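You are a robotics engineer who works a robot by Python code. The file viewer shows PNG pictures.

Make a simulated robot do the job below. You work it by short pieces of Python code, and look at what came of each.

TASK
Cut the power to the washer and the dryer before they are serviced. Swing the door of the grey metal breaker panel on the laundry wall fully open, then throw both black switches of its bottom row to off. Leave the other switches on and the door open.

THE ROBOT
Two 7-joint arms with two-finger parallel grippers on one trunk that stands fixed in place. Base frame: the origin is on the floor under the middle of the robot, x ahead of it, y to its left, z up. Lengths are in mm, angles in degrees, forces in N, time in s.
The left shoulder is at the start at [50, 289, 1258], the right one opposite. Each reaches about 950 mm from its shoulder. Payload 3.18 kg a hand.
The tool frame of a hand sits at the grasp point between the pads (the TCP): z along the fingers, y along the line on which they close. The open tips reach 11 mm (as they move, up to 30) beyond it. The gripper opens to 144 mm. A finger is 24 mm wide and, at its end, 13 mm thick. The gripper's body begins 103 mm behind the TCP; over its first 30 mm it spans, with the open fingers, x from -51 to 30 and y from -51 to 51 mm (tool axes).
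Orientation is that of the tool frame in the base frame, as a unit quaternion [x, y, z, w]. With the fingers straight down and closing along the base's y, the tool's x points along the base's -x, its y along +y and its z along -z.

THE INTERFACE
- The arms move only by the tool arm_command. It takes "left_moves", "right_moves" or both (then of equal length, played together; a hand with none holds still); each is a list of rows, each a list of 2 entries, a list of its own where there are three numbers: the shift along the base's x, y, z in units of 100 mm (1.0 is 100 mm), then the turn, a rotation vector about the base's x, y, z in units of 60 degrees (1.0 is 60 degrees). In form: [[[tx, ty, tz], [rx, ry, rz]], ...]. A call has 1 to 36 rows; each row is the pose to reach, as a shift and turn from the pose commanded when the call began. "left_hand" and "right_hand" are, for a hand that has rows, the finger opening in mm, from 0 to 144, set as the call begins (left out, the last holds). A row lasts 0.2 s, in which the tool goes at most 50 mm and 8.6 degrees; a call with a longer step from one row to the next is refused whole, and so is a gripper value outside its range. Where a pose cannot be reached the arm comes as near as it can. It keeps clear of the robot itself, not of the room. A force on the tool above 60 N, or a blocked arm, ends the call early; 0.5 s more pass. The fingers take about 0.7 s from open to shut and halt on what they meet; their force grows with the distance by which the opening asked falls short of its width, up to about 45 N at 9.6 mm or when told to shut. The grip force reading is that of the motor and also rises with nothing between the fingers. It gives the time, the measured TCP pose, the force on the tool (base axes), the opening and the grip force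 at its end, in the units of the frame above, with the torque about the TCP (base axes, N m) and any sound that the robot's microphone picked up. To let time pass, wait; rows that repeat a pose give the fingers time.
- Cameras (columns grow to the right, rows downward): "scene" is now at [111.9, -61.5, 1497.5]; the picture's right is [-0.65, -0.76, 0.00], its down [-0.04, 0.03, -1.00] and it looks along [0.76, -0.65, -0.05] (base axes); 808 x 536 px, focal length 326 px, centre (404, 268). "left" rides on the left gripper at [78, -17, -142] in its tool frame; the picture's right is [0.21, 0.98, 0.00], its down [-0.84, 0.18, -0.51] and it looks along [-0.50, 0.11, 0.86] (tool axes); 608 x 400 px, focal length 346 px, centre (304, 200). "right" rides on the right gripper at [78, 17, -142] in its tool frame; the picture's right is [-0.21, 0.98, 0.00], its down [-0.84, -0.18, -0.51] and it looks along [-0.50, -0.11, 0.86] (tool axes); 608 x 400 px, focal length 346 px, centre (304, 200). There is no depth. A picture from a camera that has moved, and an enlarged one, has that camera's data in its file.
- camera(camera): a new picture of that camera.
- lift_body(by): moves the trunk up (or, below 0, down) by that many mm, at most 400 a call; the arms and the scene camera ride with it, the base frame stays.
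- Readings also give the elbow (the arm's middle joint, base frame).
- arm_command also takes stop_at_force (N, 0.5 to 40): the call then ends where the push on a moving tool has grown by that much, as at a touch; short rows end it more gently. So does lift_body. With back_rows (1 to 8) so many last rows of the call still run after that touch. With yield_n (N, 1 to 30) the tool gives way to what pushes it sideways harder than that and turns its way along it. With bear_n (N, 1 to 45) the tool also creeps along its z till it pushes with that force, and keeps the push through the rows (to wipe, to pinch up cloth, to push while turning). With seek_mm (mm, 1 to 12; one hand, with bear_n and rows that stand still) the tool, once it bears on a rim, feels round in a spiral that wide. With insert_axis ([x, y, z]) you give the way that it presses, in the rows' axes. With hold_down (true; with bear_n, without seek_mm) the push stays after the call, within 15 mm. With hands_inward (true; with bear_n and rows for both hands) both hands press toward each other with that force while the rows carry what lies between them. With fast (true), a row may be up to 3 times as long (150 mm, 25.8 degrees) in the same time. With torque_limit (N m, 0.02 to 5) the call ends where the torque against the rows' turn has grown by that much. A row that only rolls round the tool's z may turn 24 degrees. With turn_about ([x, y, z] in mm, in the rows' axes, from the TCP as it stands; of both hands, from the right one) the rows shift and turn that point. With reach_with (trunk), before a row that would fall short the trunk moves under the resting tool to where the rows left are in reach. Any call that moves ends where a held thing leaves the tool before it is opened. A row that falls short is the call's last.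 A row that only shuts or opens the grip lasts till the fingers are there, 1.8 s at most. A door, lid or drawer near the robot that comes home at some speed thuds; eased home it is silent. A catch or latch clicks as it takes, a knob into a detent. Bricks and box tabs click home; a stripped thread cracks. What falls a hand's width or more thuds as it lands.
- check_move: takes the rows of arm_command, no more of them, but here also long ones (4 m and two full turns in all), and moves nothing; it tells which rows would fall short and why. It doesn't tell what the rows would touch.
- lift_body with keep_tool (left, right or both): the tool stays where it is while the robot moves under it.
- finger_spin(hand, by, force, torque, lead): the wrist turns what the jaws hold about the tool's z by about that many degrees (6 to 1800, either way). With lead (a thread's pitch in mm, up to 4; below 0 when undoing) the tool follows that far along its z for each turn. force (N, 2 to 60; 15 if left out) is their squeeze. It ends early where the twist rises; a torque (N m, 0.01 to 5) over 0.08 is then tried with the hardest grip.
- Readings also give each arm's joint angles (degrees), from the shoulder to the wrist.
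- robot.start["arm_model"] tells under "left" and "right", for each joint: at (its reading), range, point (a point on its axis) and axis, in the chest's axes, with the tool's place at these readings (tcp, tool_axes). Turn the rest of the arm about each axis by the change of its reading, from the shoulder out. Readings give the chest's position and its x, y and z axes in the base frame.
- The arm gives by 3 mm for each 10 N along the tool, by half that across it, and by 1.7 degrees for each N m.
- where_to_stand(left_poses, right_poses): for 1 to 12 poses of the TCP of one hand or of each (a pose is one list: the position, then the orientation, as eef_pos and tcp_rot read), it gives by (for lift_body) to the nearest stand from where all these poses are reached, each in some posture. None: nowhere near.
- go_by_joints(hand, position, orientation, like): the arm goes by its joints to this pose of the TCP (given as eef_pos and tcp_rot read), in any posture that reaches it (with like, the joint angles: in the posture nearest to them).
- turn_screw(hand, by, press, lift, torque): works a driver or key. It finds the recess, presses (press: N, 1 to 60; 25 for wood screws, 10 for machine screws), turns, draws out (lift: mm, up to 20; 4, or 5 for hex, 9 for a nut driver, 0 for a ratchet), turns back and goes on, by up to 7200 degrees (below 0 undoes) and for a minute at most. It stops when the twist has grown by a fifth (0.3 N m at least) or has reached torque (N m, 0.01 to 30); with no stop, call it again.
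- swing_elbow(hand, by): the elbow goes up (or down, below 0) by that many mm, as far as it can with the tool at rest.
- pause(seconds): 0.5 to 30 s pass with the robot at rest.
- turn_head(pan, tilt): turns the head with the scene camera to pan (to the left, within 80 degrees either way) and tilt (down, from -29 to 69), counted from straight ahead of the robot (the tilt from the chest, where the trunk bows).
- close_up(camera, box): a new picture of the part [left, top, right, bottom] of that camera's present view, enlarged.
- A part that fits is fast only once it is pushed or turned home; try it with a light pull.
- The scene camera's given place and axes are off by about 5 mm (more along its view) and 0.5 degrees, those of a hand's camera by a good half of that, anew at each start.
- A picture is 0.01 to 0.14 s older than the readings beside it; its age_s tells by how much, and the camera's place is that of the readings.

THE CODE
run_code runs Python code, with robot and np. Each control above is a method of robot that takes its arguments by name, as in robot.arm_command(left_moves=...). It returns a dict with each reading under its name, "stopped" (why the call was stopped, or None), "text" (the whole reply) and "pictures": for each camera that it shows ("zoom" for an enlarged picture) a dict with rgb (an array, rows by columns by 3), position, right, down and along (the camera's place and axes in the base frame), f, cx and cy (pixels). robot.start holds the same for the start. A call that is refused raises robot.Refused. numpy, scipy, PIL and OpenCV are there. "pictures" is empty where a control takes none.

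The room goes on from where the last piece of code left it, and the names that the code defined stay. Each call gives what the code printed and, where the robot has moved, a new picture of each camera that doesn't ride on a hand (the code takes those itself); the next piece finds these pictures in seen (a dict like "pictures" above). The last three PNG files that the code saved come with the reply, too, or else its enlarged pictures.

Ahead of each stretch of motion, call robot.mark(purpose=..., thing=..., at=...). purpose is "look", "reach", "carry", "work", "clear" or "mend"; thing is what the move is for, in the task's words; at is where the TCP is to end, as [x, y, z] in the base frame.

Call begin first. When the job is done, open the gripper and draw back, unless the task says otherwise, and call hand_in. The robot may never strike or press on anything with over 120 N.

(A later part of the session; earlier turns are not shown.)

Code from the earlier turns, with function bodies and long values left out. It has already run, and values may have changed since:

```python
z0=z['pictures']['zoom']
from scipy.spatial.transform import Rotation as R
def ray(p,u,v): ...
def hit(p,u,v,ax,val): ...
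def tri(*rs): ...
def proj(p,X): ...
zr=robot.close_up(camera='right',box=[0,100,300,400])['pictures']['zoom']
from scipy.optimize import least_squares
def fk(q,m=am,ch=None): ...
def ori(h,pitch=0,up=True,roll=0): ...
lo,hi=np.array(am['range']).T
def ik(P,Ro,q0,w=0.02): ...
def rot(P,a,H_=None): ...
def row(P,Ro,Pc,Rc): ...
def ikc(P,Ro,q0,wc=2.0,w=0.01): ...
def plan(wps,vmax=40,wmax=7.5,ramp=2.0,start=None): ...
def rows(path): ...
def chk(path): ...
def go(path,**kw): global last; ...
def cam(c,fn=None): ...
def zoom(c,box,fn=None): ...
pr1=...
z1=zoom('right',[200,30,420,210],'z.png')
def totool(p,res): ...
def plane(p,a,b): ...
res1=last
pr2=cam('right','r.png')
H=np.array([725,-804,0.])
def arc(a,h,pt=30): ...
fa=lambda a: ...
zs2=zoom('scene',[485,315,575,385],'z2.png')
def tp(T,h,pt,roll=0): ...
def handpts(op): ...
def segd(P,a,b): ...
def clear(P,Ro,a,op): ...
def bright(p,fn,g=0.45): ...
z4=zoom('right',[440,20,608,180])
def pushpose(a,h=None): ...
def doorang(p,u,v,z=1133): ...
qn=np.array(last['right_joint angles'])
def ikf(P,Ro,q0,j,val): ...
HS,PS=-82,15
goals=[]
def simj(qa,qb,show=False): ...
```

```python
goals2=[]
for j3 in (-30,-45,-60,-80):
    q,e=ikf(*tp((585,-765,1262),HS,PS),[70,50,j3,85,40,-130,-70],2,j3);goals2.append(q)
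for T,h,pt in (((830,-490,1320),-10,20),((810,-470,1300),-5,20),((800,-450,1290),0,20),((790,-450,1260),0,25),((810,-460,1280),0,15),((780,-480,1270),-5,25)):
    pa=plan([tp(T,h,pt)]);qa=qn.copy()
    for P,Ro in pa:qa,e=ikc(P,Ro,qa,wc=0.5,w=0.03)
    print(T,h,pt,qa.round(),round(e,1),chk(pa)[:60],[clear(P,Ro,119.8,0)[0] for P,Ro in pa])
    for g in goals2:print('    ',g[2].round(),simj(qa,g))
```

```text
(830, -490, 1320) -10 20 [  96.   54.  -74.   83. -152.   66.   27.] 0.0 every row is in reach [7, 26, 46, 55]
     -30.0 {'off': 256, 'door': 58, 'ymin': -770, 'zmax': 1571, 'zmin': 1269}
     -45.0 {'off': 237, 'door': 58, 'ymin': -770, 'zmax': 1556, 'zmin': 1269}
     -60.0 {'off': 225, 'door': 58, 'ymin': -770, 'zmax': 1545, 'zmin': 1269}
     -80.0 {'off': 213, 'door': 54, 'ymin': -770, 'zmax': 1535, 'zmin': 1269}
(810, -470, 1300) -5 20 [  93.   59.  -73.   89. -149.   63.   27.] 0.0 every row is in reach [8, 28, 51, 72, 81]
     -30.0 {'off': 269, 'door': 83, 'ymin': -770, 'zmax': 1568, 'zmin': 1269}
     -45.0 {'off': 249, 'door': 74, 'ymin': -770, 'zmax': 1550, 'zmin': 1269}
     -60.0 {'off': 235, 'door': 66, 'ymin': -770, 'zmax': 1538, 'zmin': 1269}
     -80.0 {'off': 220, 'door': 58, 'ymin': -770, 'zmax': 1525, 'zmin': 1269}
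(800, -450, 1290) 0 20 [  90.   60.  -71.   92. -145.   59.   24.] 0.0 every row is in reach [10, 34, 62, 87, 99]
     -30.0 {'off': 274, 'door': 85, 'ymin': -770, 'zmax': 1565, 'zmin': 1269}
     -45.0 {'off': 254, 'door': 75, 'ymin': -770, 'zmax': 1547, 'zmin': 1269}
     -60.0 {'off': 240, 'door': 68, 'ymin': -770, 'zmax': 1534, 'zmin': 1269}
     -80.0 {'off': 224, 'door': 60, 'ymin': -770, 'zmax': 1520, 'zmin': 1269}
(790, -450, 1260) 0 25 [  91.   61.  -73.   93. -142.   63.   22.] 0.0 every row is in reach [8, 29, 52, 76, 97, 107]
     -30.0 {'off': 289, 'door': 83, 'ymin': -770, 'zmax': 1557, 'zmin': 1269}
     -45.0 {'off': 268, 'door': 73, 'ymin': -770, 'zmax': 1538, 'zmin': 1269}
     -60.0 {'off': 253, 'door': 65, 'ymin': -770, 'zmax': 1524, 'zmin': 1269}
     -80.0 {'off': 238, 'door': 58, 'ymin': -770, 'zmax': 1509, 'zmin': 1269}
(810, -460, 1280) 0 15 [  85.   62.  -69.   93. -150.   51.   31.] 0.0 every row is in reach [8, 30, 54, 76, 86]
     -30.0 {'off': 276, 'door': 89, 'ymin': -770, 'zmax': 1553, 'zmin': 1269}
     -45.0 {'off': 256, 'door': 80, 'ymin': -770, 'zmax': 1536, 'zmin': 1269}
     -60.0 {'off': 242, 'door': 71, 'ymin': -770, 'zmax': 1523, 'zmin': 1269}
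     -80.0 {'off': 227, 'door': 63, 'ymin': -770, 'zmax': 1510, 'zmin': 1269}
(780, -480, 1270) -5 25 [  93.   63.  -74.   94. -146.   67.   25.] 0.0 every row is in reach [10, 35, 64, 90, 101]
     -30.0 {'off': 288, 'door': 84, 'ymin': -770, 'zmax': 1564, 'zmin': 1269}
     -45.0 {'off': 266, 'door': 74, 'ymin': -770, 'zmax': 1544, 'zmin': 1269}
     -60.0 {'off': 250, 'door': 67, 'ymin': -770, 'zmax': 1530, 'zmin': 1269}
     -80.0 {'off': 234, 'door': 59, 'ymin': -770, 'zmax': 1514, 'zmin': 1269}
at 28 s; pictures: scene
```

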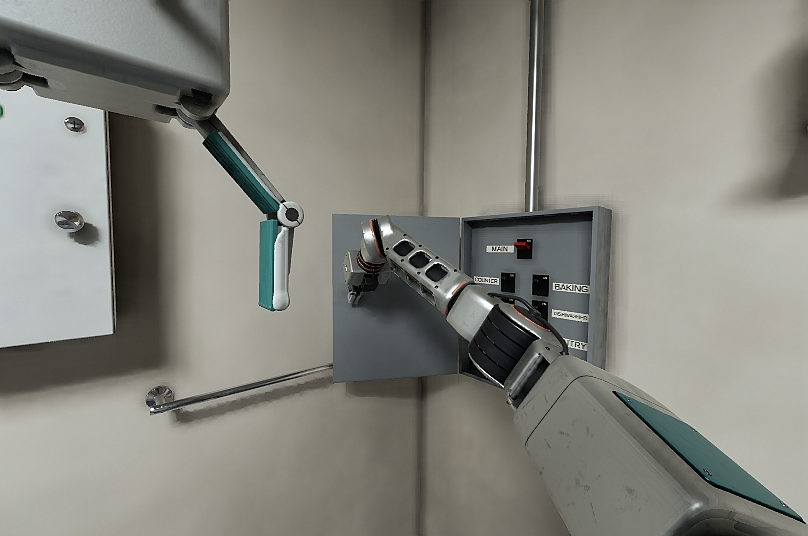

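```python
def swseq(h,pt):
    return [tp((503,-829,1256),h,pt),tp((503,-829,1222),h,pt),tp((505,-798,1228),h,pt),tp((550,-795,1245),h,pt),tp((590,-800,1256),h,pt),tp((593,-829,1256),h,pt),tp((593,-829,1222),h,pt),tp((585,-780,1240),h,pt),tp((540,-680,1300),h,pt+10)]
cands={}
for name,w in dict(
  a=[tp((680,-570,1335),-28,33),tp((540,-660,1295),-50,28),tp((495,-765,1265),-80,18)],
  b=[tp((680,-550,1340),-22,35),tp((520,-620,1310),-40,32),tp((495,-765,1265),-80,18)],
  c=[tp((680,-590,1330),-30,30),tp((560,-680,1290),-50,22),tp((495,-765,1265),-80,18)],
  d=[tp((680,-540,1330),-22,30),tp((530,-600,1290),-40,28),tp((495,-765,1265),-80,18)],
  ).items():
    path=plan(w,vmax=36,wmax=6);cands[name]=path
    print(name,len(path),chk(path+swseq(-80,18))[:200])
    q=qn.copy()
    for i,(P,Ro) in enumerate(path+swseq(-80,18)):
        q,e=ikc(P,Ro,q,wc=0.5,w=0.03)
        if i>3 and (i<len(path) or i%2==0):print('   ',i+1,q.round(),round(e,1),fk(q)[2][3].round())
```

```text
a 17 right hand would fall short: row 11, 12, 13, 14, 15, 16, 17, 18, 19, 20, 21, 22, 23, 24, 25, 26 (row 11: joint 3, 5 at its end (1 is at the shoulder); short by 11.0 mm and 2.0 degrees; another posture
    5 [ 113.   60.  -84.   89. -152.   96.   20.] 0.0 [ 239. -590. 1344.]
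    6 [ 115.   65.  -86.   96. -154.  100.   23.] 0.0 [ 214. -606. 1339.]
    7 [ 117.   69.  -88.  102. -157.  103.   25.] 0.0 [ 191. -618. 1333.]
    8 [ 120.   73.  -91.  107. -161.  107.   27.] 0.0 [ 169. -628. 1326.]
    9 [ 128.   76. -100.  112. -164.  110.   30.] 0.0 [ 145. -636. 1325.]
    10 [ 152.   77. -129.  116. -164.  110.   38.] 0.1 [ 116. -639. 1342.]
    11 [ 167.   75. -147.  117. -164.  110.   43.] 7.4 [ 100. -637. 1361.]
    12 [ 165.   72. -147.  113. -164.  113.   44.] 29.1 [ 107. -631. 1374.]
    13 [ 162.   69. -147.  109. -164.  115.   47.] 46.8 [ 119. -624. 1388.]
    14 [ 158.   66. -147.  104. -164.  117.   50.] 60.7 [ 135. -615. 1400.]
    15 [ 154.   63. -147.   98. -164.  117.   53.] 71.0 [ 153. -606. 1409.]
    16 [ 149.   60. -147.   93. -164.  118.   56.] 77.4 [ 172. -597. 1414.]
    17 [ 147.   59. -147.   90. -164.  118.   57.] 79.5 [ 181. -593. 1415.]
    19 [ 141.   63. -147.   82. -164.  106.   61.] 73.5 [ 183. -608. 1379.]
    21 [ 139.   57. -147.   83. -164.  108.   64.] 46.2 [ 209. -586. 1401.]
    23 [ 135.   55. -147.   76. -164.  100.   67.] 14.8 [ 225. -580. 1396.]
    25 [ 135.   53. -147.   82. -164.  108.   68.] 26.9 [ 232. -571. 1404.]
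b 19 right hand would fall short: row 12, 13, 14, 15, 16, 17, 18, 19, 20, 21, 22, 23, 24, 25, 26, 27, 28 (row 12: joint 1, 5 at its end (1 is at the shoulder); short by 15.0 mm and 3.0 degrees; another pos
    5 [ 113.   60.  -82.   88. -148.   95.   16.] 0.0 [ 239. -591. 1343.]
    6 [ 115.   65.  -84.   95. -149.   99.   18.] 0.0 [ 213. -606. 1338.]
    7 [ 117.   69.  -85.  102. -151.  102.   20.] 0.0 [ 189. -619. 1332.]
    8 [ 119.   73.  -86.  108. -153.  106.   21.] 0.0 [ 165. -630. 1325.]
    9 [ 121.   77.  -87.  113. -156.  111.   22.] 0.0 [ 143. -638. 1317.]
    10 [ 123.   81.  -88.  118. -161.  116.   22.] 0.0 [ 123. -644. 1307.]
    11 [ 145.   84. -112.  122. -164.  118.   25.] 0.1 [  98. -648. 1307.]
    12 [ 170.   82. -140.  122. -164.  119.   30.] 12.8 [  86. -647. 1327.]
    13 [ 170.   76. -145.  119. -164.  119.   36.] 32.3 [  93. -639. 1356.]
    14 [ 170.   74. -147.  115. -164.  120.   38.] 45.6 [  96. -635. 1370.]
    15 [ 165.   70. -147.  111. -164.  120.   42.] 59.3 [ 110. -626. 1387.]
    16 [ 160.   67. -147.  105. -164.  120.   47.] 69.6 [ 128. -617. 1400.]
    17 [ 155.   63. -147.   99. -164.  119.   51.] 76.3 [ 149. -607. 1410.]
    18 [ 150.   60. -147.   93. -164.  118.   55.] 79.2 [ 171. -597. 1414.]
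    19 [ 147.   59. -147.   90. -164.  118.   57.] 79.5 [ 181. -593. 1415.]
    21 [ 141.   63. -147.   82. -164.  106.   61.] 73.5 [ 183. -608. 1379.]
    23 [ 139.   57. -147.   83. -164.  108.   64.] 46.2 [ 209. -586. 1401.]
    25 [ 135.   55. -147.   76. -164.  100.   67.] 14.8 [ 225. -580. 1396.]
    27 [ 135.   53. -147.   82. -164.  108.   68.] 26.9 [ 232. -571. 1404.]
c 17 right hand would fall short: row 10, 11, 12, 13, 14, 15, 16, 17, 18, 19, 20, 21, 22, 23, 24, 25, 26 (row 10: joint 3, 5 at its end (1 is at the shoulder); short by 4.0 mm and 1.0 degrees; another post
    5 [ 112.   61.  -84.   88. -153.   93.   22.] 0.0 [ 239. -591. 1339.]
    6 [ 114.   65.  -86.   95. -156.   96.   25.] 0.0 [ 214. -607. 1333.]
    7 [ 115.   70.  -88.  101. -160.   99.   28.] 0.0 [ 190. -620. 1325.]
    8 [ 117.   74.  -91.  107. -164.  102.   31.] 0.0 [ 167. -631. 1317.]
    9 [ 139.   76. -118.  112. -164.  100.   39.] 0.1 [ 135. -636. 1335.]
    10 [ 163.   74. -147.  115. -164.   98.   48.] 2.3 [ 108. -636. 1360.]
    11 [ 163.   74. -147.  113. -164.  102.   47.] 26.7 [ 110. -634. 1365.]
    12 [ 161.   71. -147.  109. -164.  106.   48.] 45.6 [ 117. -629. 1376.]
    13 [ 159.   68. -147.  106. -164.  109.   50.] 59.1 [ 128. -622. 1389.]
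    14 [ 156.   65. -147.  102. -164.  112.   52.] 68.3 [ 142. -613. 1400.]
    15 [ 152.   62. -147.   97. -164.  115.   54.] 74.4 [ 159. -604. 1409.]
    16 [ 149.   60. -147.   92. -164.  117.   56.] 78.1 [ 174. -596. 1414.]
    17 [ 147.   59. -147.   90. -164.  118.   57.] 79.5 [ 181. -593. 1415.]
    19 [ 141.   63. -147.   82. -164.  106.   61.] 73.5 [ 183. -608. 1379.]
    21 [ 139.   57. -147.   83. -164.  108.   64.] 46.2 [ 209. -586. 1401.]
    23 [ 135.   55. -147.   76. -164.  100.   67.] 14.8 [ 225. -580. 1396.]
    25 [ 135.   53. -147.   82. -164.  108.   68.] 26.9 [ 232. -571. 1404.]
d 19 right hand would fall short: row 12, 13, 14, 15, 16, 17, 18, 19, 20, 21, 22, 23, 24, 25, 26, 27, 28 (row 12: joint 1, 5 at its end (1 is at the shoulder); short by 28.0 mm and 6.0 degrees; another pos
    5 [ 110.   62.  -82.   93. -151.   91.   22.] 0.0 [ 235. -596. 1331.]
    6 [ 112.   67.  -83.  101. -153.   94.   24.] 0.0 [ 210. -611. 1326.]
    7 [ 113.   71.  -84.  107. -155.   98.   27.] 0.0 [ 186. -623. 1320.]
    8 [ 115.   75.  -86.  113. -158.  102.   28.] 0.0 [ 163. -632. 1313.]
    9 [ 116.   78.  -87.  119. -162.  107.   29.] 0.0 [ 143. -639. 1307.]
    10 [ 130.   81. -101.  123. -164.  110.   32.] 0.0 [ 119. -645. 1309.]
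    11 [ 168.   81. -143.  127. -164.  111.   39.] 0.1 [  90. -646. 1329.]
    12 [ 170.   77. -147.  125. -164.  114.   42.] 20.1 [  93. -640. 1352.]
    13 [ 169.   75. -147.  122. -164.  118.   42.] 37.7 [  96. -636. 1364.]
    14 [ 166.   71. -147.  118. -164.  119.   44.] 52.9 [ 106. -629. 1381.]
    15 [ 163.   68. -147.  112. -164.  120.   47.] 64.8 [ 120. -621. 1394.]
    16 [ 159.   65. -147.  106. -164.  120.   50.] 73.4 [ 136. -613. 1405.]
    17 [ 154.   62. -147.  100. -164.  119.   53.] 78.5 [ 154. -604. 1412.]
    18 [ 149.   60. -147.   93. -164.  118.   56.] 79.9 [ 173. -596. 1414.]
    19 [ 147.   59. -147.   90. -164.  118.   57.] 79.5 [ 181. -593. 1415.]
    21 [ 141.   63. -147.   82. -164.  106.   61.] 73.5 [ 183. -608. 1379.]
    23 [ 139.   57. -147.   83. -164.  108.   64.] 46.2 [ 209. -586. 1401.]
    25 [ 135.   55. -147.   76. -164.  100.   67.] 14.8 [ 225. -580. 1396.]
    27 [ 135.   53. -147.   82. -164.  108.   68.] 26.9 [ 232. -571. 1404.]
at 28 s; pictures: scene
```

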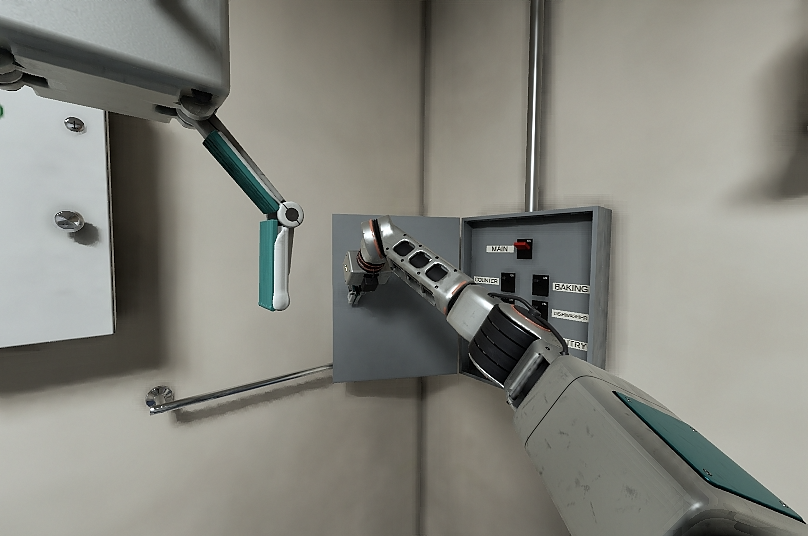

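```python
for name,w in dict(
  e=[tp((690,-605,1340),-19,35),tp((530,-680,1320),-28,36),tp((470,-730,1295),-52,30),tp((495,-770,1268),-80,18)],
  f=[tp((690,-605,1335),-19,35),tp((510,-690,1310),-30,37),tp((455,-740,1290),-55,30),tp((495,-775,1266),-80,18)],
  g=[tp((690,-610,1340),-19,35),tp((540,-690,1320),-25,38),tp((485,-740,1295),-48,33),tp((495,-770,1268),-80,18)],
  ).items():
    path=plan(w,vmax=36,wmax=6);cands[name]=path
    print(name,len(path),chk(path+swseq(-80,18))[:200])
    q=qn.copy()
    for i,(P,Ro) in enumerate(path+swseq(-80,18)):
        q,e=ikc(P,Ro,q,wc=0.5,w=0.03)
        if i>6 and (i<len(path) or i%2==0):print('   ',i+1,q.round(),round(e,1),fk(q)[2][3].round(),P.round())
```

```text
e 21 every row is in reach
    8 [ 115.   77.  -80.   97. -143.   96.    8.] 0.0 [ 149. -637. 1310.] [ 609. -624. 1350.]
    9 [ 116.   81.  -80.  101. -143.   98.    6.] 0.0 [ 123. -645. 1300.] [ 576. -638. 1346.]
    10 [ 117.   86.  -80.  105. -145.  101.    6.] 0.0 [  99. -650. 1290.] [ 544. -653. 1342.]
    11 [ 118.   90.  -79.  108. -148.  105.    6.] 0.0 [  76. -653. 1279.] [ 512. -669. 1336.]
    12 [ 117.   93.  -79.  112. -153.  108.    9.] 0.0 [  59. -655. 1270.] [ 486. -683. 1329.]
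    13 [ 116.   94.  -79.  115. -159.  112.   13.] 0.0 [  51. -655. 1266.] [ 471. -694. 1322.]
    14 [  98.   95.  -63.  118. -164.  113.   18.] 0.1 [  43. -655. 1272.] [ 461. -702. 1316.]
    15 [  58.   99.  -30.  119. -164.  110.   29.] 0.1 [  29. -652. 1303.] [ 456. -710. 1310.]
    16 [  36.  104.  -16.  119. -164.  107.   41.] 0.0 [  25. -644. 1342.] [ 455. -717. 1303.]
    17 [  21.  110.   -9.  119. -164.  105.   53.] 0.0 [  35. -632. 1384.] [ 459. -724. 1297.]
    18 [   8.  116.   -4.  117. -164.  105.   63.] 0.0 [  57. -617. 1421.] [ 466. -731. 1291.]
    19 [  -3.  122.   -1.  113. -164.  106.   71.] 0.0 [  90. -600. 1447.] [ 476. -737. 1284.]
    20 [ -11.  126.    2.  109. -163.  107.   77.] 0.0 [ 123. -582. 1464.] [ 486. -742. 1279.]
    21 [ -15.  129.    2.  107. -161.  107.   80.] 0.0 [ 139. -572. 1472.] [ 491. -745. 1276.]
    23 [ -20.  125.   -2.  100. -162.   97.   86.] 0.0 [ 149. -588. 1444.] [ 499. -804. 1230.]
    25 [ -28.  133.    6.   95. -155.   96.   86.] 0.0 [ 195. -555. 1464.] [ 546. -770. 1253.]
    27 [ -36.  134.   11.   80. -150.   89.   82.] 0.0 [ 227. -548. 1447.] [ 589. -804. 1264.]
    29 [ -35.  137.    9.   89. -150.   95.   87.] 0.0 [ 231. -533. 1462.] [ 581. -755. 1248.]
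f 22 every row is in reach
    8 [ 114.   76.  -80.   96. -143.   95.    9.] 0.0 [ 154. -636. 1310.] [ 617. -620. 1344.]
    9 [ 115.   81.  -80.  100. -143.   97.    7.] 0.0 [ 129. -644. 1301.] [ 585. -634. 1340.]
    10 [ 116.   85.  -80.  104. -144.  100.    6.] 0.0 [ 105. -649. 1292.] [ 554. -649. 1336.]
    11 [ 117.   89.  -79.  107. -145.  103.    5.] 0.0 [  83. -653. 1282.] [ 523. -663. 1332.]
    12 [ 117.   92.  -78.  110. -149.  107.    6.] 0.0 [  62. -654. 1272.] [ 492. -679. 1326.]
    13 [ 116.   95.  -78.  114. -154.  110.    8.] 0.0 [  47. -655. 1264.] [ 468. -692. 1321.]
    14 [ 115.   96.  -77.  117. -160.  114.   12.] 0.0 [  39. -655. 1261.] [ 454. -702. 1316.]
    15 [  98.   97.  -64.  118. -164.  114.   18.] 0.1 [  31. -654. 1270.] [ 445. -710. 1311.]
    16 [  65.  100.  -37.  120. -164.  111.   29.] 0.1 [  19. -651. 1300.] [ 442. -717. 1306.]
    17 [  42.  105.  -22.  120. -164.  108.   40.] 0.0 [  16. -644. 1338.] [ 443. -724. 1301.]
    18 [  25.  110.  -13.  119. -164.  106.   52.] 0.0 [  26. -633. 1380.] [ 449. -730. 1295.]
    19 [  11.  116.   -7.  117. -164.  105.   63.] 0.0 [  51. -618. 1418.] [ 459. -737. 1289.]
    20 [  -1.  121.   -2.  113. -164.  106.   71.] 0.0 [  86. -601. 1445.] [ 472. -742. 1283.]
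    21 [ -11.  126.    1.  109. -163.  107.   77.] 0.0 [ 122. -584. 1462.] [ 485. -748. 1277.]
    22 [ -15.  129.    2.  107. -161.  106.   80.] 0.0 [ 139. -574. 1470.] [ 491. -750. 1274.]
    23 [ -16.  125.   -0.   99. -161.   98.   80.] 0.0 [ 138. -587. 1451.] [ 499. -804. 1264.]
    25 [ -20.  129.   -1.  104. -160.   99.   88.] 0.0 [ 158. -573. 1463.] [ 501. -773. 1236.]
    27 [ -35.  136.   11.   85. -150.   93.   83.] 0.0 [ 227. -540. 1457.] [ 586. -775. 1264.]
    29 [ -39.  133.   10.   81. -151.   88.   87.] 0.0 [ 235. -550. 1435.] [ 589. -804. 1230.]
    31 [ -21.  141.   13.   99. -138.  106.   76.] 0.0 [ 180. -513. 1517.] [ 536. -657. 1313.]
g 22 every row is in reach
    8 [ 114.   76.  -80.   94. -141.   94.    6.] 0.0 [ 155. -635. 1312.] [ 617. -628. 1351.]
    9 [ 116.   80.  -80.   97. -141.   97.    3.] 0.0 [ 130. -643. 1303.] [ 586. -644. 1347.]
    10 [ 117.   84.  -80.  100. -141.  100.    1.] 0.0 [ 107. -649. 1294.] [ 556. -661. 1343.]
    11 [ 118.   88.  -79.  103. -143.  103.    1.] 0.0 [  86. -652. 1284.] [ 526. -678. 1338.]
    12 [ 118.   91.  -79.  106. -148.  106.    4.] 0.0 [  68. -654. 1275.] [ 501. -694. 1330.]
    13 [ 117.   93.  -79.  109. -153.  108.    8.] 0.0 [  59. -655. 1270.] [ 486. -706. 1324.]
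    14 [ 116.   93.  -79.  111. -159.  111.   12.] 0.0 [  56. -655. 1268.] [ 477. -714. 1317.]
    15 [  95.   94.  -62.  113. -164.  112.   18.] 0.1 [  52. -655. 1273.] [ 471. -722. 1311.]
    16 [  50.   98.  -23.  115. -164.  109.   29.] 0.1 [  41. -652. 1304.] [ 468. -728. 1305.]
    17 [  30.  103.  -11.  115. -164.  106.   41.] 0.0 [  38. -645. 1341.] [ 468. -733. 1299.]
    18 [  16.  109.   -5.  115. -164.  105.   52.] 0.0 [  47. -634. 1381.] [ 470. -737. 1294.]
    19 [   5.  116.   -2.  114. -164.  104.   62.] 0.0 [  67. -618. 1417.] [ 475. -740. 1288.]
    20 [  -4.  121.    1.  112. -164.  106.   70.] 0.0 [  95. -601. 1444.] [ 481. -742. 1283.]
    21 [ -12.  126.    2.  109. -163.  107.   77.] 0.0 [ 125. -583. 1462.] [ 488. -744. 1278.]
    22 [ -15.  129.    2.  107. -162.  107.   80.] 0.0 [ 139. -573. 1471.] [ 491. -745. 1276.]
    23 [ -16.  125.   -0.   99. -162.   98.   80.] 0.0 [ 138. -588. 1449.] [ 499. -804. 1264.]
    25 [ -20.  129.   -1.  104. -160.  100.   88.] 0.0 [ 158. -573. 1461.] [ 501. -773. 1236.]
    27 [ -35.  135.   11.   85. -150.   93.   83.] 0.0 [ 227. -541. 1456.] [ 586. -775. 1264.]
    29 [ -39.  133.   11.   81. -151.   89.   87.] 0.0 [ 235. -550. 1435.] [ 589. -804. 1230.]
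    31 [ -21.  141.   13.   99. -139.  106.   76.] 0.0 [ 180. -513. 1516.] [ 536. -657. 1313.]
at 28 s; pictures: scene
```

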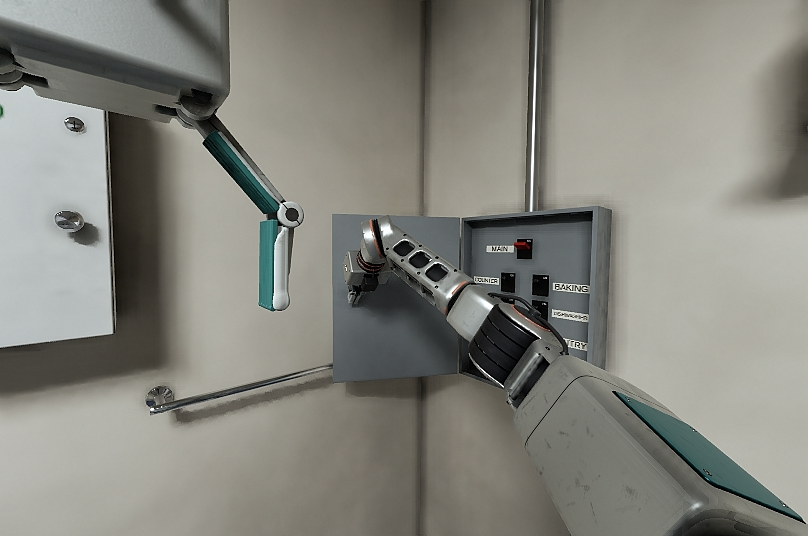

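```python
HS,PS=-83,18
w=[tp((690,-600,1335),-19,35),tp((510,-680,1305),-30,37),tp((455,-722,1282),-55,30),tp((493,-750,1253),HS,PS)]
path=plan(w,vmax=36,wmax=5.5)
t=chk(path+swseq(HS,PS));print(len(path),t)
print(min((P+Ro.apply(handpts(0)))[:,1].min() for P,Ro in path))
if 'every row' in t:
    robot.mark(purpose='reach',thing='black DRYER switch of the bottom row',at=[float(x) for x in path[-1][0]])
    go(path)
    res7=last
    pr7=cam('right','r.png')
    z7=zoom('right',[140,50,380,210]);bright(z7,'z.png')
```

```text
23 every row is in reach
-755.2648650069704
time: 34.1
right_eef_pos: [487.4, -724.1, 1260.6]
right_tcp_rot: [0.604, -0.535, 0.444, 0.39]
right_ft_force: [0.0, -0.7, -0.1]
right_moment: [-0.04, 0.0, 0.01]
right_opening: 0.0
right_grasp_force: 31.1
right_joint angles: [-19.3, 133.8, 2.2, 108.3, -157.8, 108.9, 86.3]
right_elbow: [161.9, -549.3, 1483.0]
right joints allow a turn about the tool's z of: [90.0, -270.0]
chest position: [29.8, 1.1, 1258.1] 
stopped: None
at 34 s; pictures: scene, r.png, z.png
```

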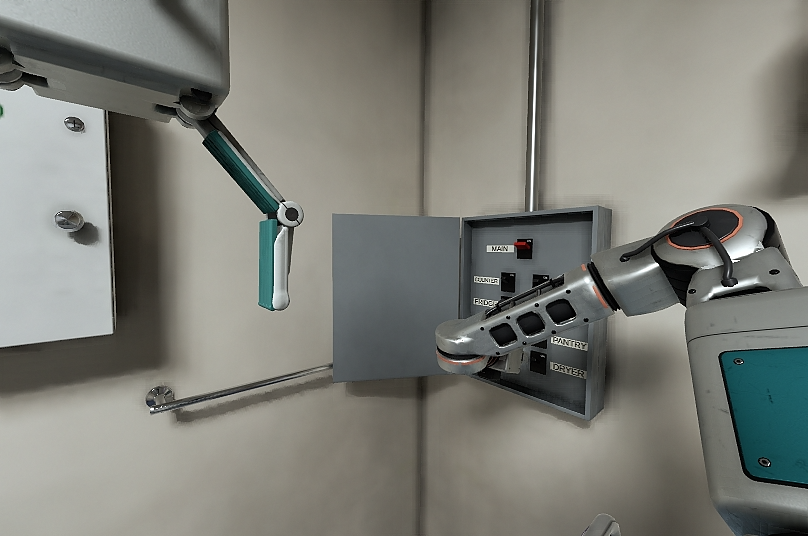

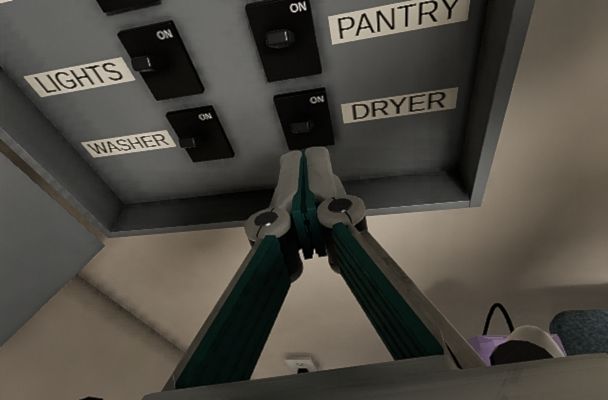

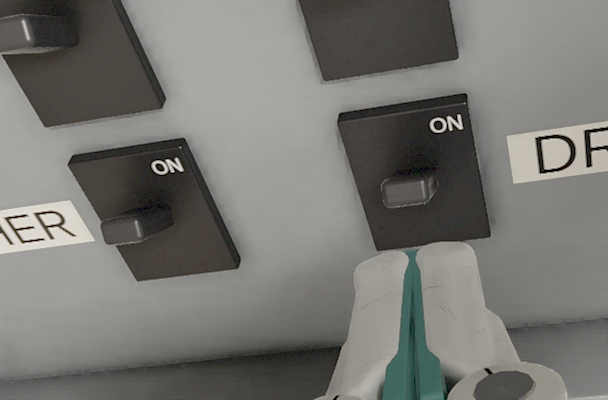

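```python
obs={
 'dON':[(zs2,500.5,317),(z4,480.5,283.5),(z7,446.5,123.5)],
 'wON':[(zs2,250.5,252),(z4,348.5,102.5),(z7,167.5,166)],
 'pON':[(zs2,507,117.5),(pr7,298,7.5)],
 'dbr':[(zs2,519,461),(z4,436,363),(z7,490,237)],
 'dtl':[(zs2,408,272),(z4,441,199),(z7,338,122)],
 'dtr':[(zs2,525,302),(z4,504,287),(z7,467,102)],
 'wbr':[(zs2,268,383),(z4,321,192),(z7,238,268)],
 'wtl':[(zs2,172,214),(z4,316,33),(z7,68,164)],
 'wbl':[(zs2,168,353),(z7,137,281)],
 'pbl':[(zs2,409,234),(z4,458,175),(z7,323,81)],
 'dtip':[(zs2,427,339),(z4,393,283),(z7,404,193)],
 'wtip':[(zs2,180,273),(z4,275,109),(z7,121,231)],
 'cbr':[(z0,484,498),(pr1,360,225),(pr2,370,260.5),(zr,27,44)],
 'cbl':[(z0,214,398),(pr1,112,239),(pr2,87,272)],
}
ishand=lambda p:p['position'][0]>200
def corr(p,e):
    M=np.c_[p['right'],p['down'],p['along']];o=dict(p)
    o['position']=p['position']+M@e[:3];M2=M@R.from_rotvec(np.radians(e[3:])).as_matrix()
    o['right'],o['down'],o['along']=M2.T;return o
names=list(obs);X0=np.array([tri(*[ray(*o) for o in obs[n]])[0] for n in names])
zt7=totool(z7,res7);zt1=totool(z1,res1)
def f(x):
    eh,es=x[:6],x[6:12];X=x[14:].reshape(-1,3);r=[eh[:3]/2,eh[3:]/0.25,es[:3]/[4,4,7],es[3:]/0.45]
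    for n,Xi in zip(names,X):
        for p,u,v in obs[n]:
            r.append((proj(corr(p,eh if ishand(p) else es),Xi)-[u,v])/p['f']/(0.003 if ishand(p) else 0.0012))
    for p,u,v,Xi in ((zt7,413,250,(11.5,0,x[12])),(zt1,193,282,(11.5,-22,x[13])),(zt1,220,368,(-11.5,-22,x[13])),(zt1,387,243,(11.5,22,x[13])),(zt1,398,330,(-11.5,22,x[13]))):
        r.append((proj(corr(p,eh),Xi)-[u,v])/p['f']/0.004)
    r.append([(x[12]-28)/2])
    return np.concatenate(r)
sol=least_squares(f,np.r_[np.zeros(12),28,26,X0.ravel()]);x=sol.x
sd=np.sqrt(np.diag(np.linalg.inv(sol.jac.T@sol.jac)))
eh,es=x[:6],x[6:12];print(eh,es,x[12:14],np.abs(sol.fun).max())
PT=dict(zip(names,x[14:].reshape(-1,3)))
for n,s_ in zip(names,sd[14:].reshape(-1,3)):print(n,PT[n].round(1),s_.round(1))
```

```text
[-1.395 -0.952  2.778  0.278 -0.102 -0.095] [ 1.     1.582  6.658 -0.479  0.132 -0.367] [26.702 30.29 ] 2.4207390939354307
dON [ 493.3 -844.1 1233.6] [0.8 2.  1.5]
wON [ 583.7 -844.1 1233.4] [1.6 2.5 1.8]
pON [ 494.  -845.4 1298.5] [1.1 4.  1.5]
dbr [ 486.8 -845.8 1187.4] [0.8 2.  1.8]
dtl [ 526.1 -845.7 1239.5] [1.  2.2 1.6]
dtr [ 486.4 -845.1 1239.7] [0.8 1.9 1.5]
wbr [ 576.6 -844.7 1188.3] [1.5 2.4 2.1]
wtl [ 616.7 -845.7 1238.9] [2.  2.6 1.8]
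wbl [ 616.1 -844.5 1188.3] [2.9 4.3 2.9]
pbl [ 526.3 -845.7 1252.7] [1.  2.1 1.5]
dtip [ 506.6 -822.8 1227. ] [0.9 1.9 1.6]
wtip [ 597.3 -822.9 1226.5] [1.7 2.3 1.9]
cbr [ 370.2 -805.9 1131.3] [0.8 1.4 2. ]
cbl [ 729.5 -807.2 1128.4] [2.4 2.  2.4]
at 34 s; pictures: none, as the robot has not moved
```

```python
YS=-833.5
path=plan([tp((505,-800,1250),HS,PS),tp((507.5,YS,1249),HS,PS)],vmax=22)
press=[tp((507.5,YS,z_),HS,PS) for z_ in (1245,1240,1235,1230,1226,1223)]
print(chk(path+press))
robot.mark(purpose='reach',thing='black DRYER switch of the bottom row',at=[float(x) for x in path[-1][0]])
r=go(path)
z8=zoom('right',[180,60,420,220]);bright(z8,'z.png')
if r['stopped'] is None and np.linalg.norm(r['right_ft_force'])<3:
    robot.mark(purpose='work',thing='black DRYER switch of the bottom row',at=[float(x) for x in press[-1][0]])
    go(press,stop_at_force=20)
    z9=zoom('right',[180,60,420,220]);bright(z9,'z2.png')
    bright(zoom('scene',[485,315,605,395]),'z3.png')
```

```text
every row is in reach
time: 35.9
right_eef_pos: [504.1, -807.4, 1256.6]
right_tcp_rot: [0.604, -0.535, 0.444, 0.39]
right_ft_force: [-0.5, -0.1, 0.3]
right_moment: [0.03, 0.0, -0.02]
right_opening: 0.0
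right_grasp_force: 31.1
right_joint angles: [-21.2, 131.7, -3.2, 96.2, -153.8, 93.6, 87.8]
right_elbow: [165.3, -561.2, 1470.9]
right joints allow a turn about the tool's z of: [90.0, -270.0]
chest position: [29.9, 0.9, 1257.9] 
stopped: None
time: 37.5
right_eef_pos: [505.5, -806.4, 1231.1]
right_tcp_rot: [0.604, -0.535, 0.443, 0.39]
right_ft_force: [0.0, -0.4, 0.4]
right_moment: [-0.04, 0.03, 0.01]
right_opening: 0.0
right_grasp_force: 31.0
right_joint angles: [-24.0, 130.8, -2.8, 96.9, -155.5, 93.8, 90.7]
right_elbow: [175.1, -564.8, 1461.0]
right joints allow a turn about the tool's z of: [90.0, -280.0]
chest position: [30.0, 1.1, 1257.9]
heard: click 
stopped: None
at 38 s; pictures: scene, z.png, z2.png, z3.png
```

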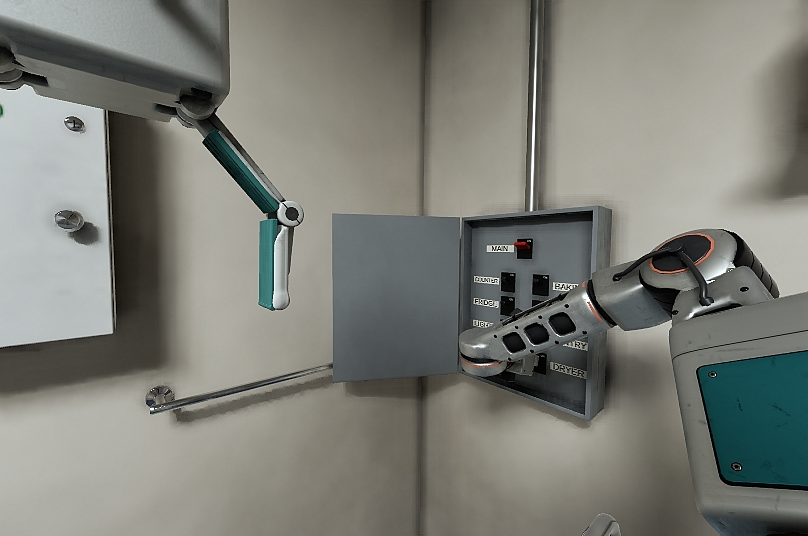

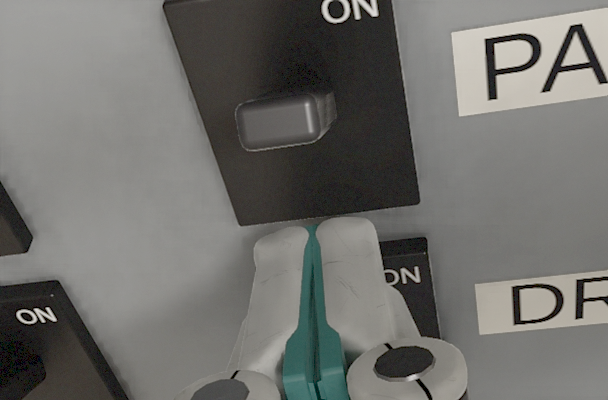

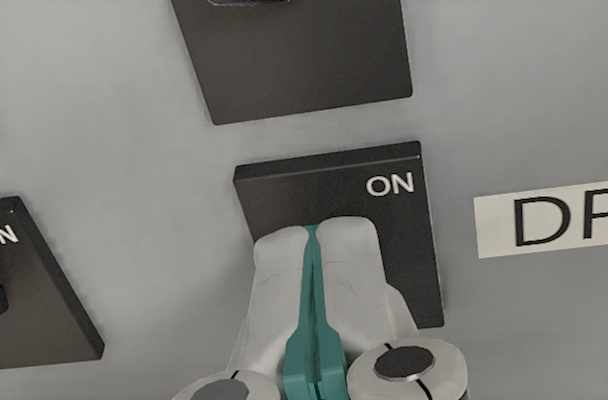

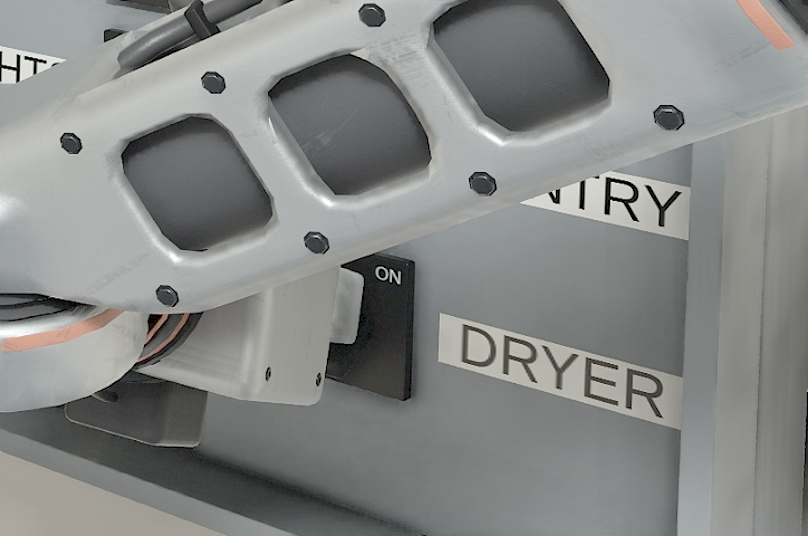

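```python
path=plan([tp((528,-815,1239),HS,PS),tp((572,-814,1249),HS,PS),tp((597.5,YS,1249),HS,PS)],vmax=22)
press=[tp((597.5,YS,z_),HS,PS) for z_ in (1245,1240,1235,1230,1226,1223)]
t=chk(path+press);print(t)
if 'every row' in t:
    robot.mark(purpose='reach',thing='black WASHER switch of the bottom row',at=[float(x) for x in path[-1][0]])
    r=go(path)
    bright(cam('right'),'z.png')
    if r['stopped'] is None and np.linalg.norm(r['right_ft_force'])<3:
        robot.mark(purpose='work',thing='black WASHER switch of the bottom row',at=[float(x) for x in press[-1][0]])
        go(press,stop_at_force=20)
        bright(cam('right'),'z2.png')
```

```text
every row is in reach
time: 39.4
right_eef_pos: [593.3, -806.0, 1258.0]
right_tcp_rot: [0.604, -0.537, 0.442, 0.39]
right_ft_force: [0.5, 0.3, -0.2]
right_moment: [0.01, -0.02, 0.04]
right_opening: 0.0
right_grasp_force: 30.8
right_joint angles: [-40.1, 136.8, 10.1, 75.7, -146.0, 88.7, 83.6]
right_elbow: [249.3, -534.5, 1444.8]
right joints allow a turn about the tool's z of: [100.0, -260.0]
chest position: [29.9, 1.2, 1257.9] 
stopped: None
time: 41.1
right_eef_pos: [593.6, -807.4, 1230.8]
right_tcp_rot: [0.604, -0.535, 0.444, 0.389]
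right_ft_force: [0.3, 0.7, -0.4]
right_moment: [-0.04, 0.0, -0.02]
right_opening: 0.0
right_grasp_force: 31.0
right_joint angles: [-42.4, 136.3, 10.0, 76.9, -147.3, 88.3, 87.1]
right_elbow: [252.6, -537.4, 1434.2]
right joints allow a turn about the tool's z of: [90.0, -270.0]
chest position: [30.0, 1.2, 1257.9]
heard: click 
stopped: None
at 41 s; pictures: scene, z.png, z2.png
```

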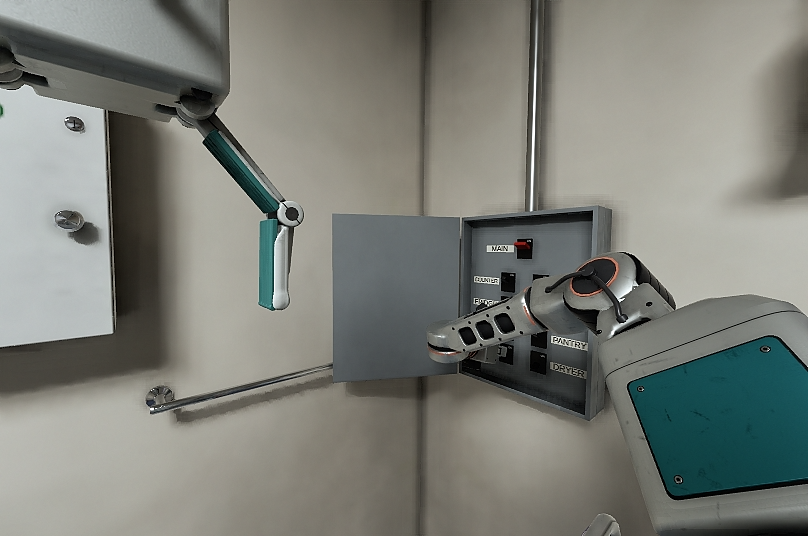

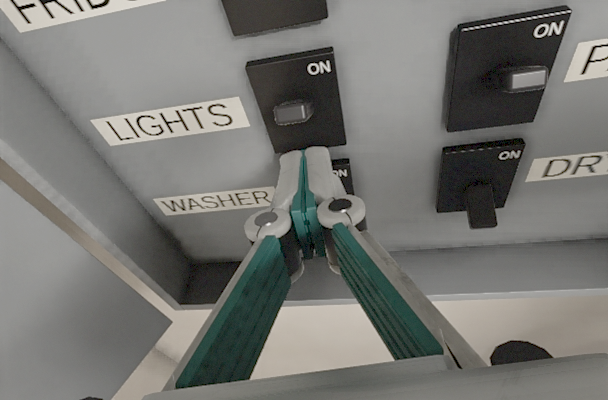

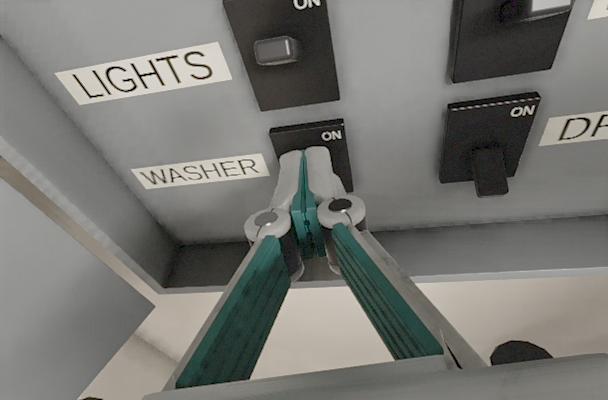

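```python
path=plan([tp((586,-765,1255),HS,PS+2),tp((520,-625,1365),-82,32)],vmax=38)
t=chk(path);print(t,[p[0].round() for p in path[:3]])
if 'every row' in t:
    robot.mark(purpose='clear',thing='breaker panel',at=[float(x) for x in path[-1][0]])
    go(path,right_hand=144)
    bright(cam('right'),'r.png',0.6)
    zf=zoom('scene',[460,225,620,395]);bright(zf,'z.png')
    zf2=zoom('scene',[485,315,575,385]);bright(zf2,'z2.png',0.4)
```

```text
every row is in reach [array([ 593., -795., 1237.]), array([ 588., -767., 1250.]), array([ 582., -736., 1267.])]
time: 43.4
right_eef_pos: [518.8, -602.2, 1377.8]
right_tcp_rot: [0.659, -0.573, 0.368, 0.319]
right_ft_force: [0.4, -0.5, -0.8]
right_moment: [0.02, 0.03, 0.0]
right_opening: 143.5
right_grasp_force: 0.1
right_joint angles: [-17.6, 143.6, 22.2, 95.9, -137.1, 119.6, 63.7]
right_elbow: [167.7, -496.2, 1536.3]
right joints allow a turn about the tool's z of: [120.0, -240.0]
chest position: [30.0, 1.0, 1258.1] 
stopped: None
at 43 s; pictures: scene, r.png, z.png, z2.png
```

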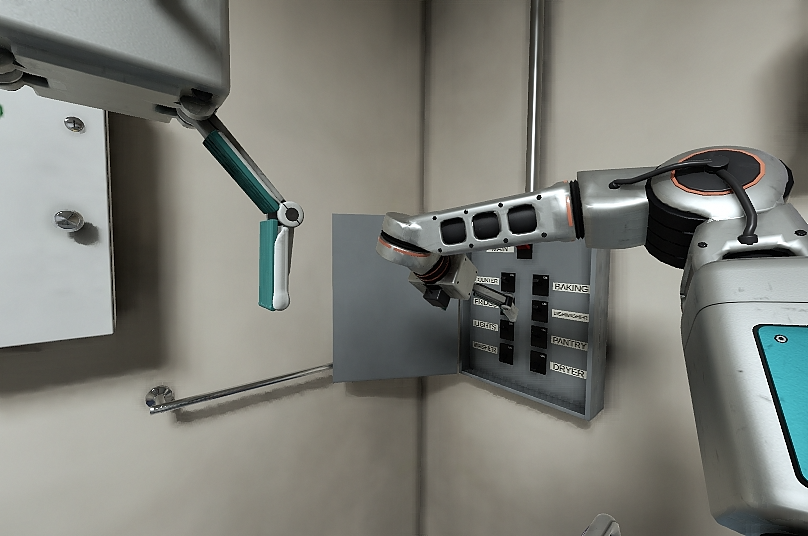

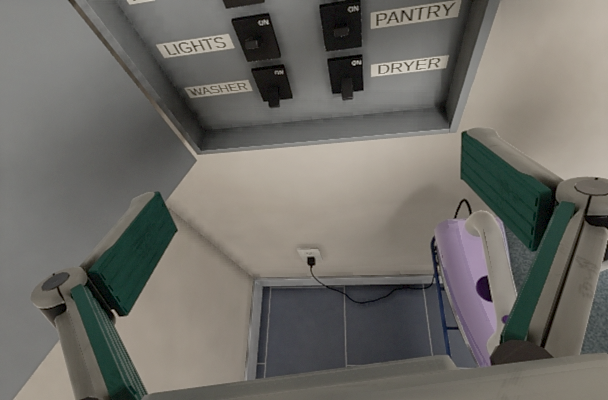

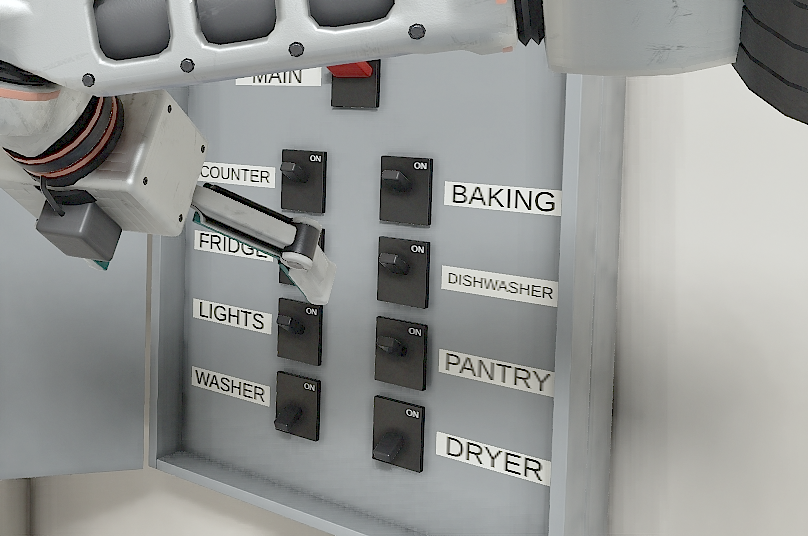

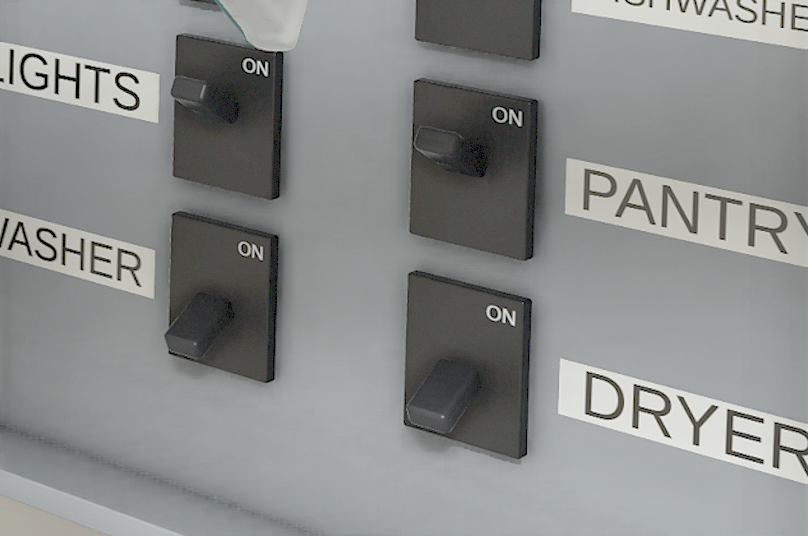

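Request:
hand_in()

```text
Handed in.
```

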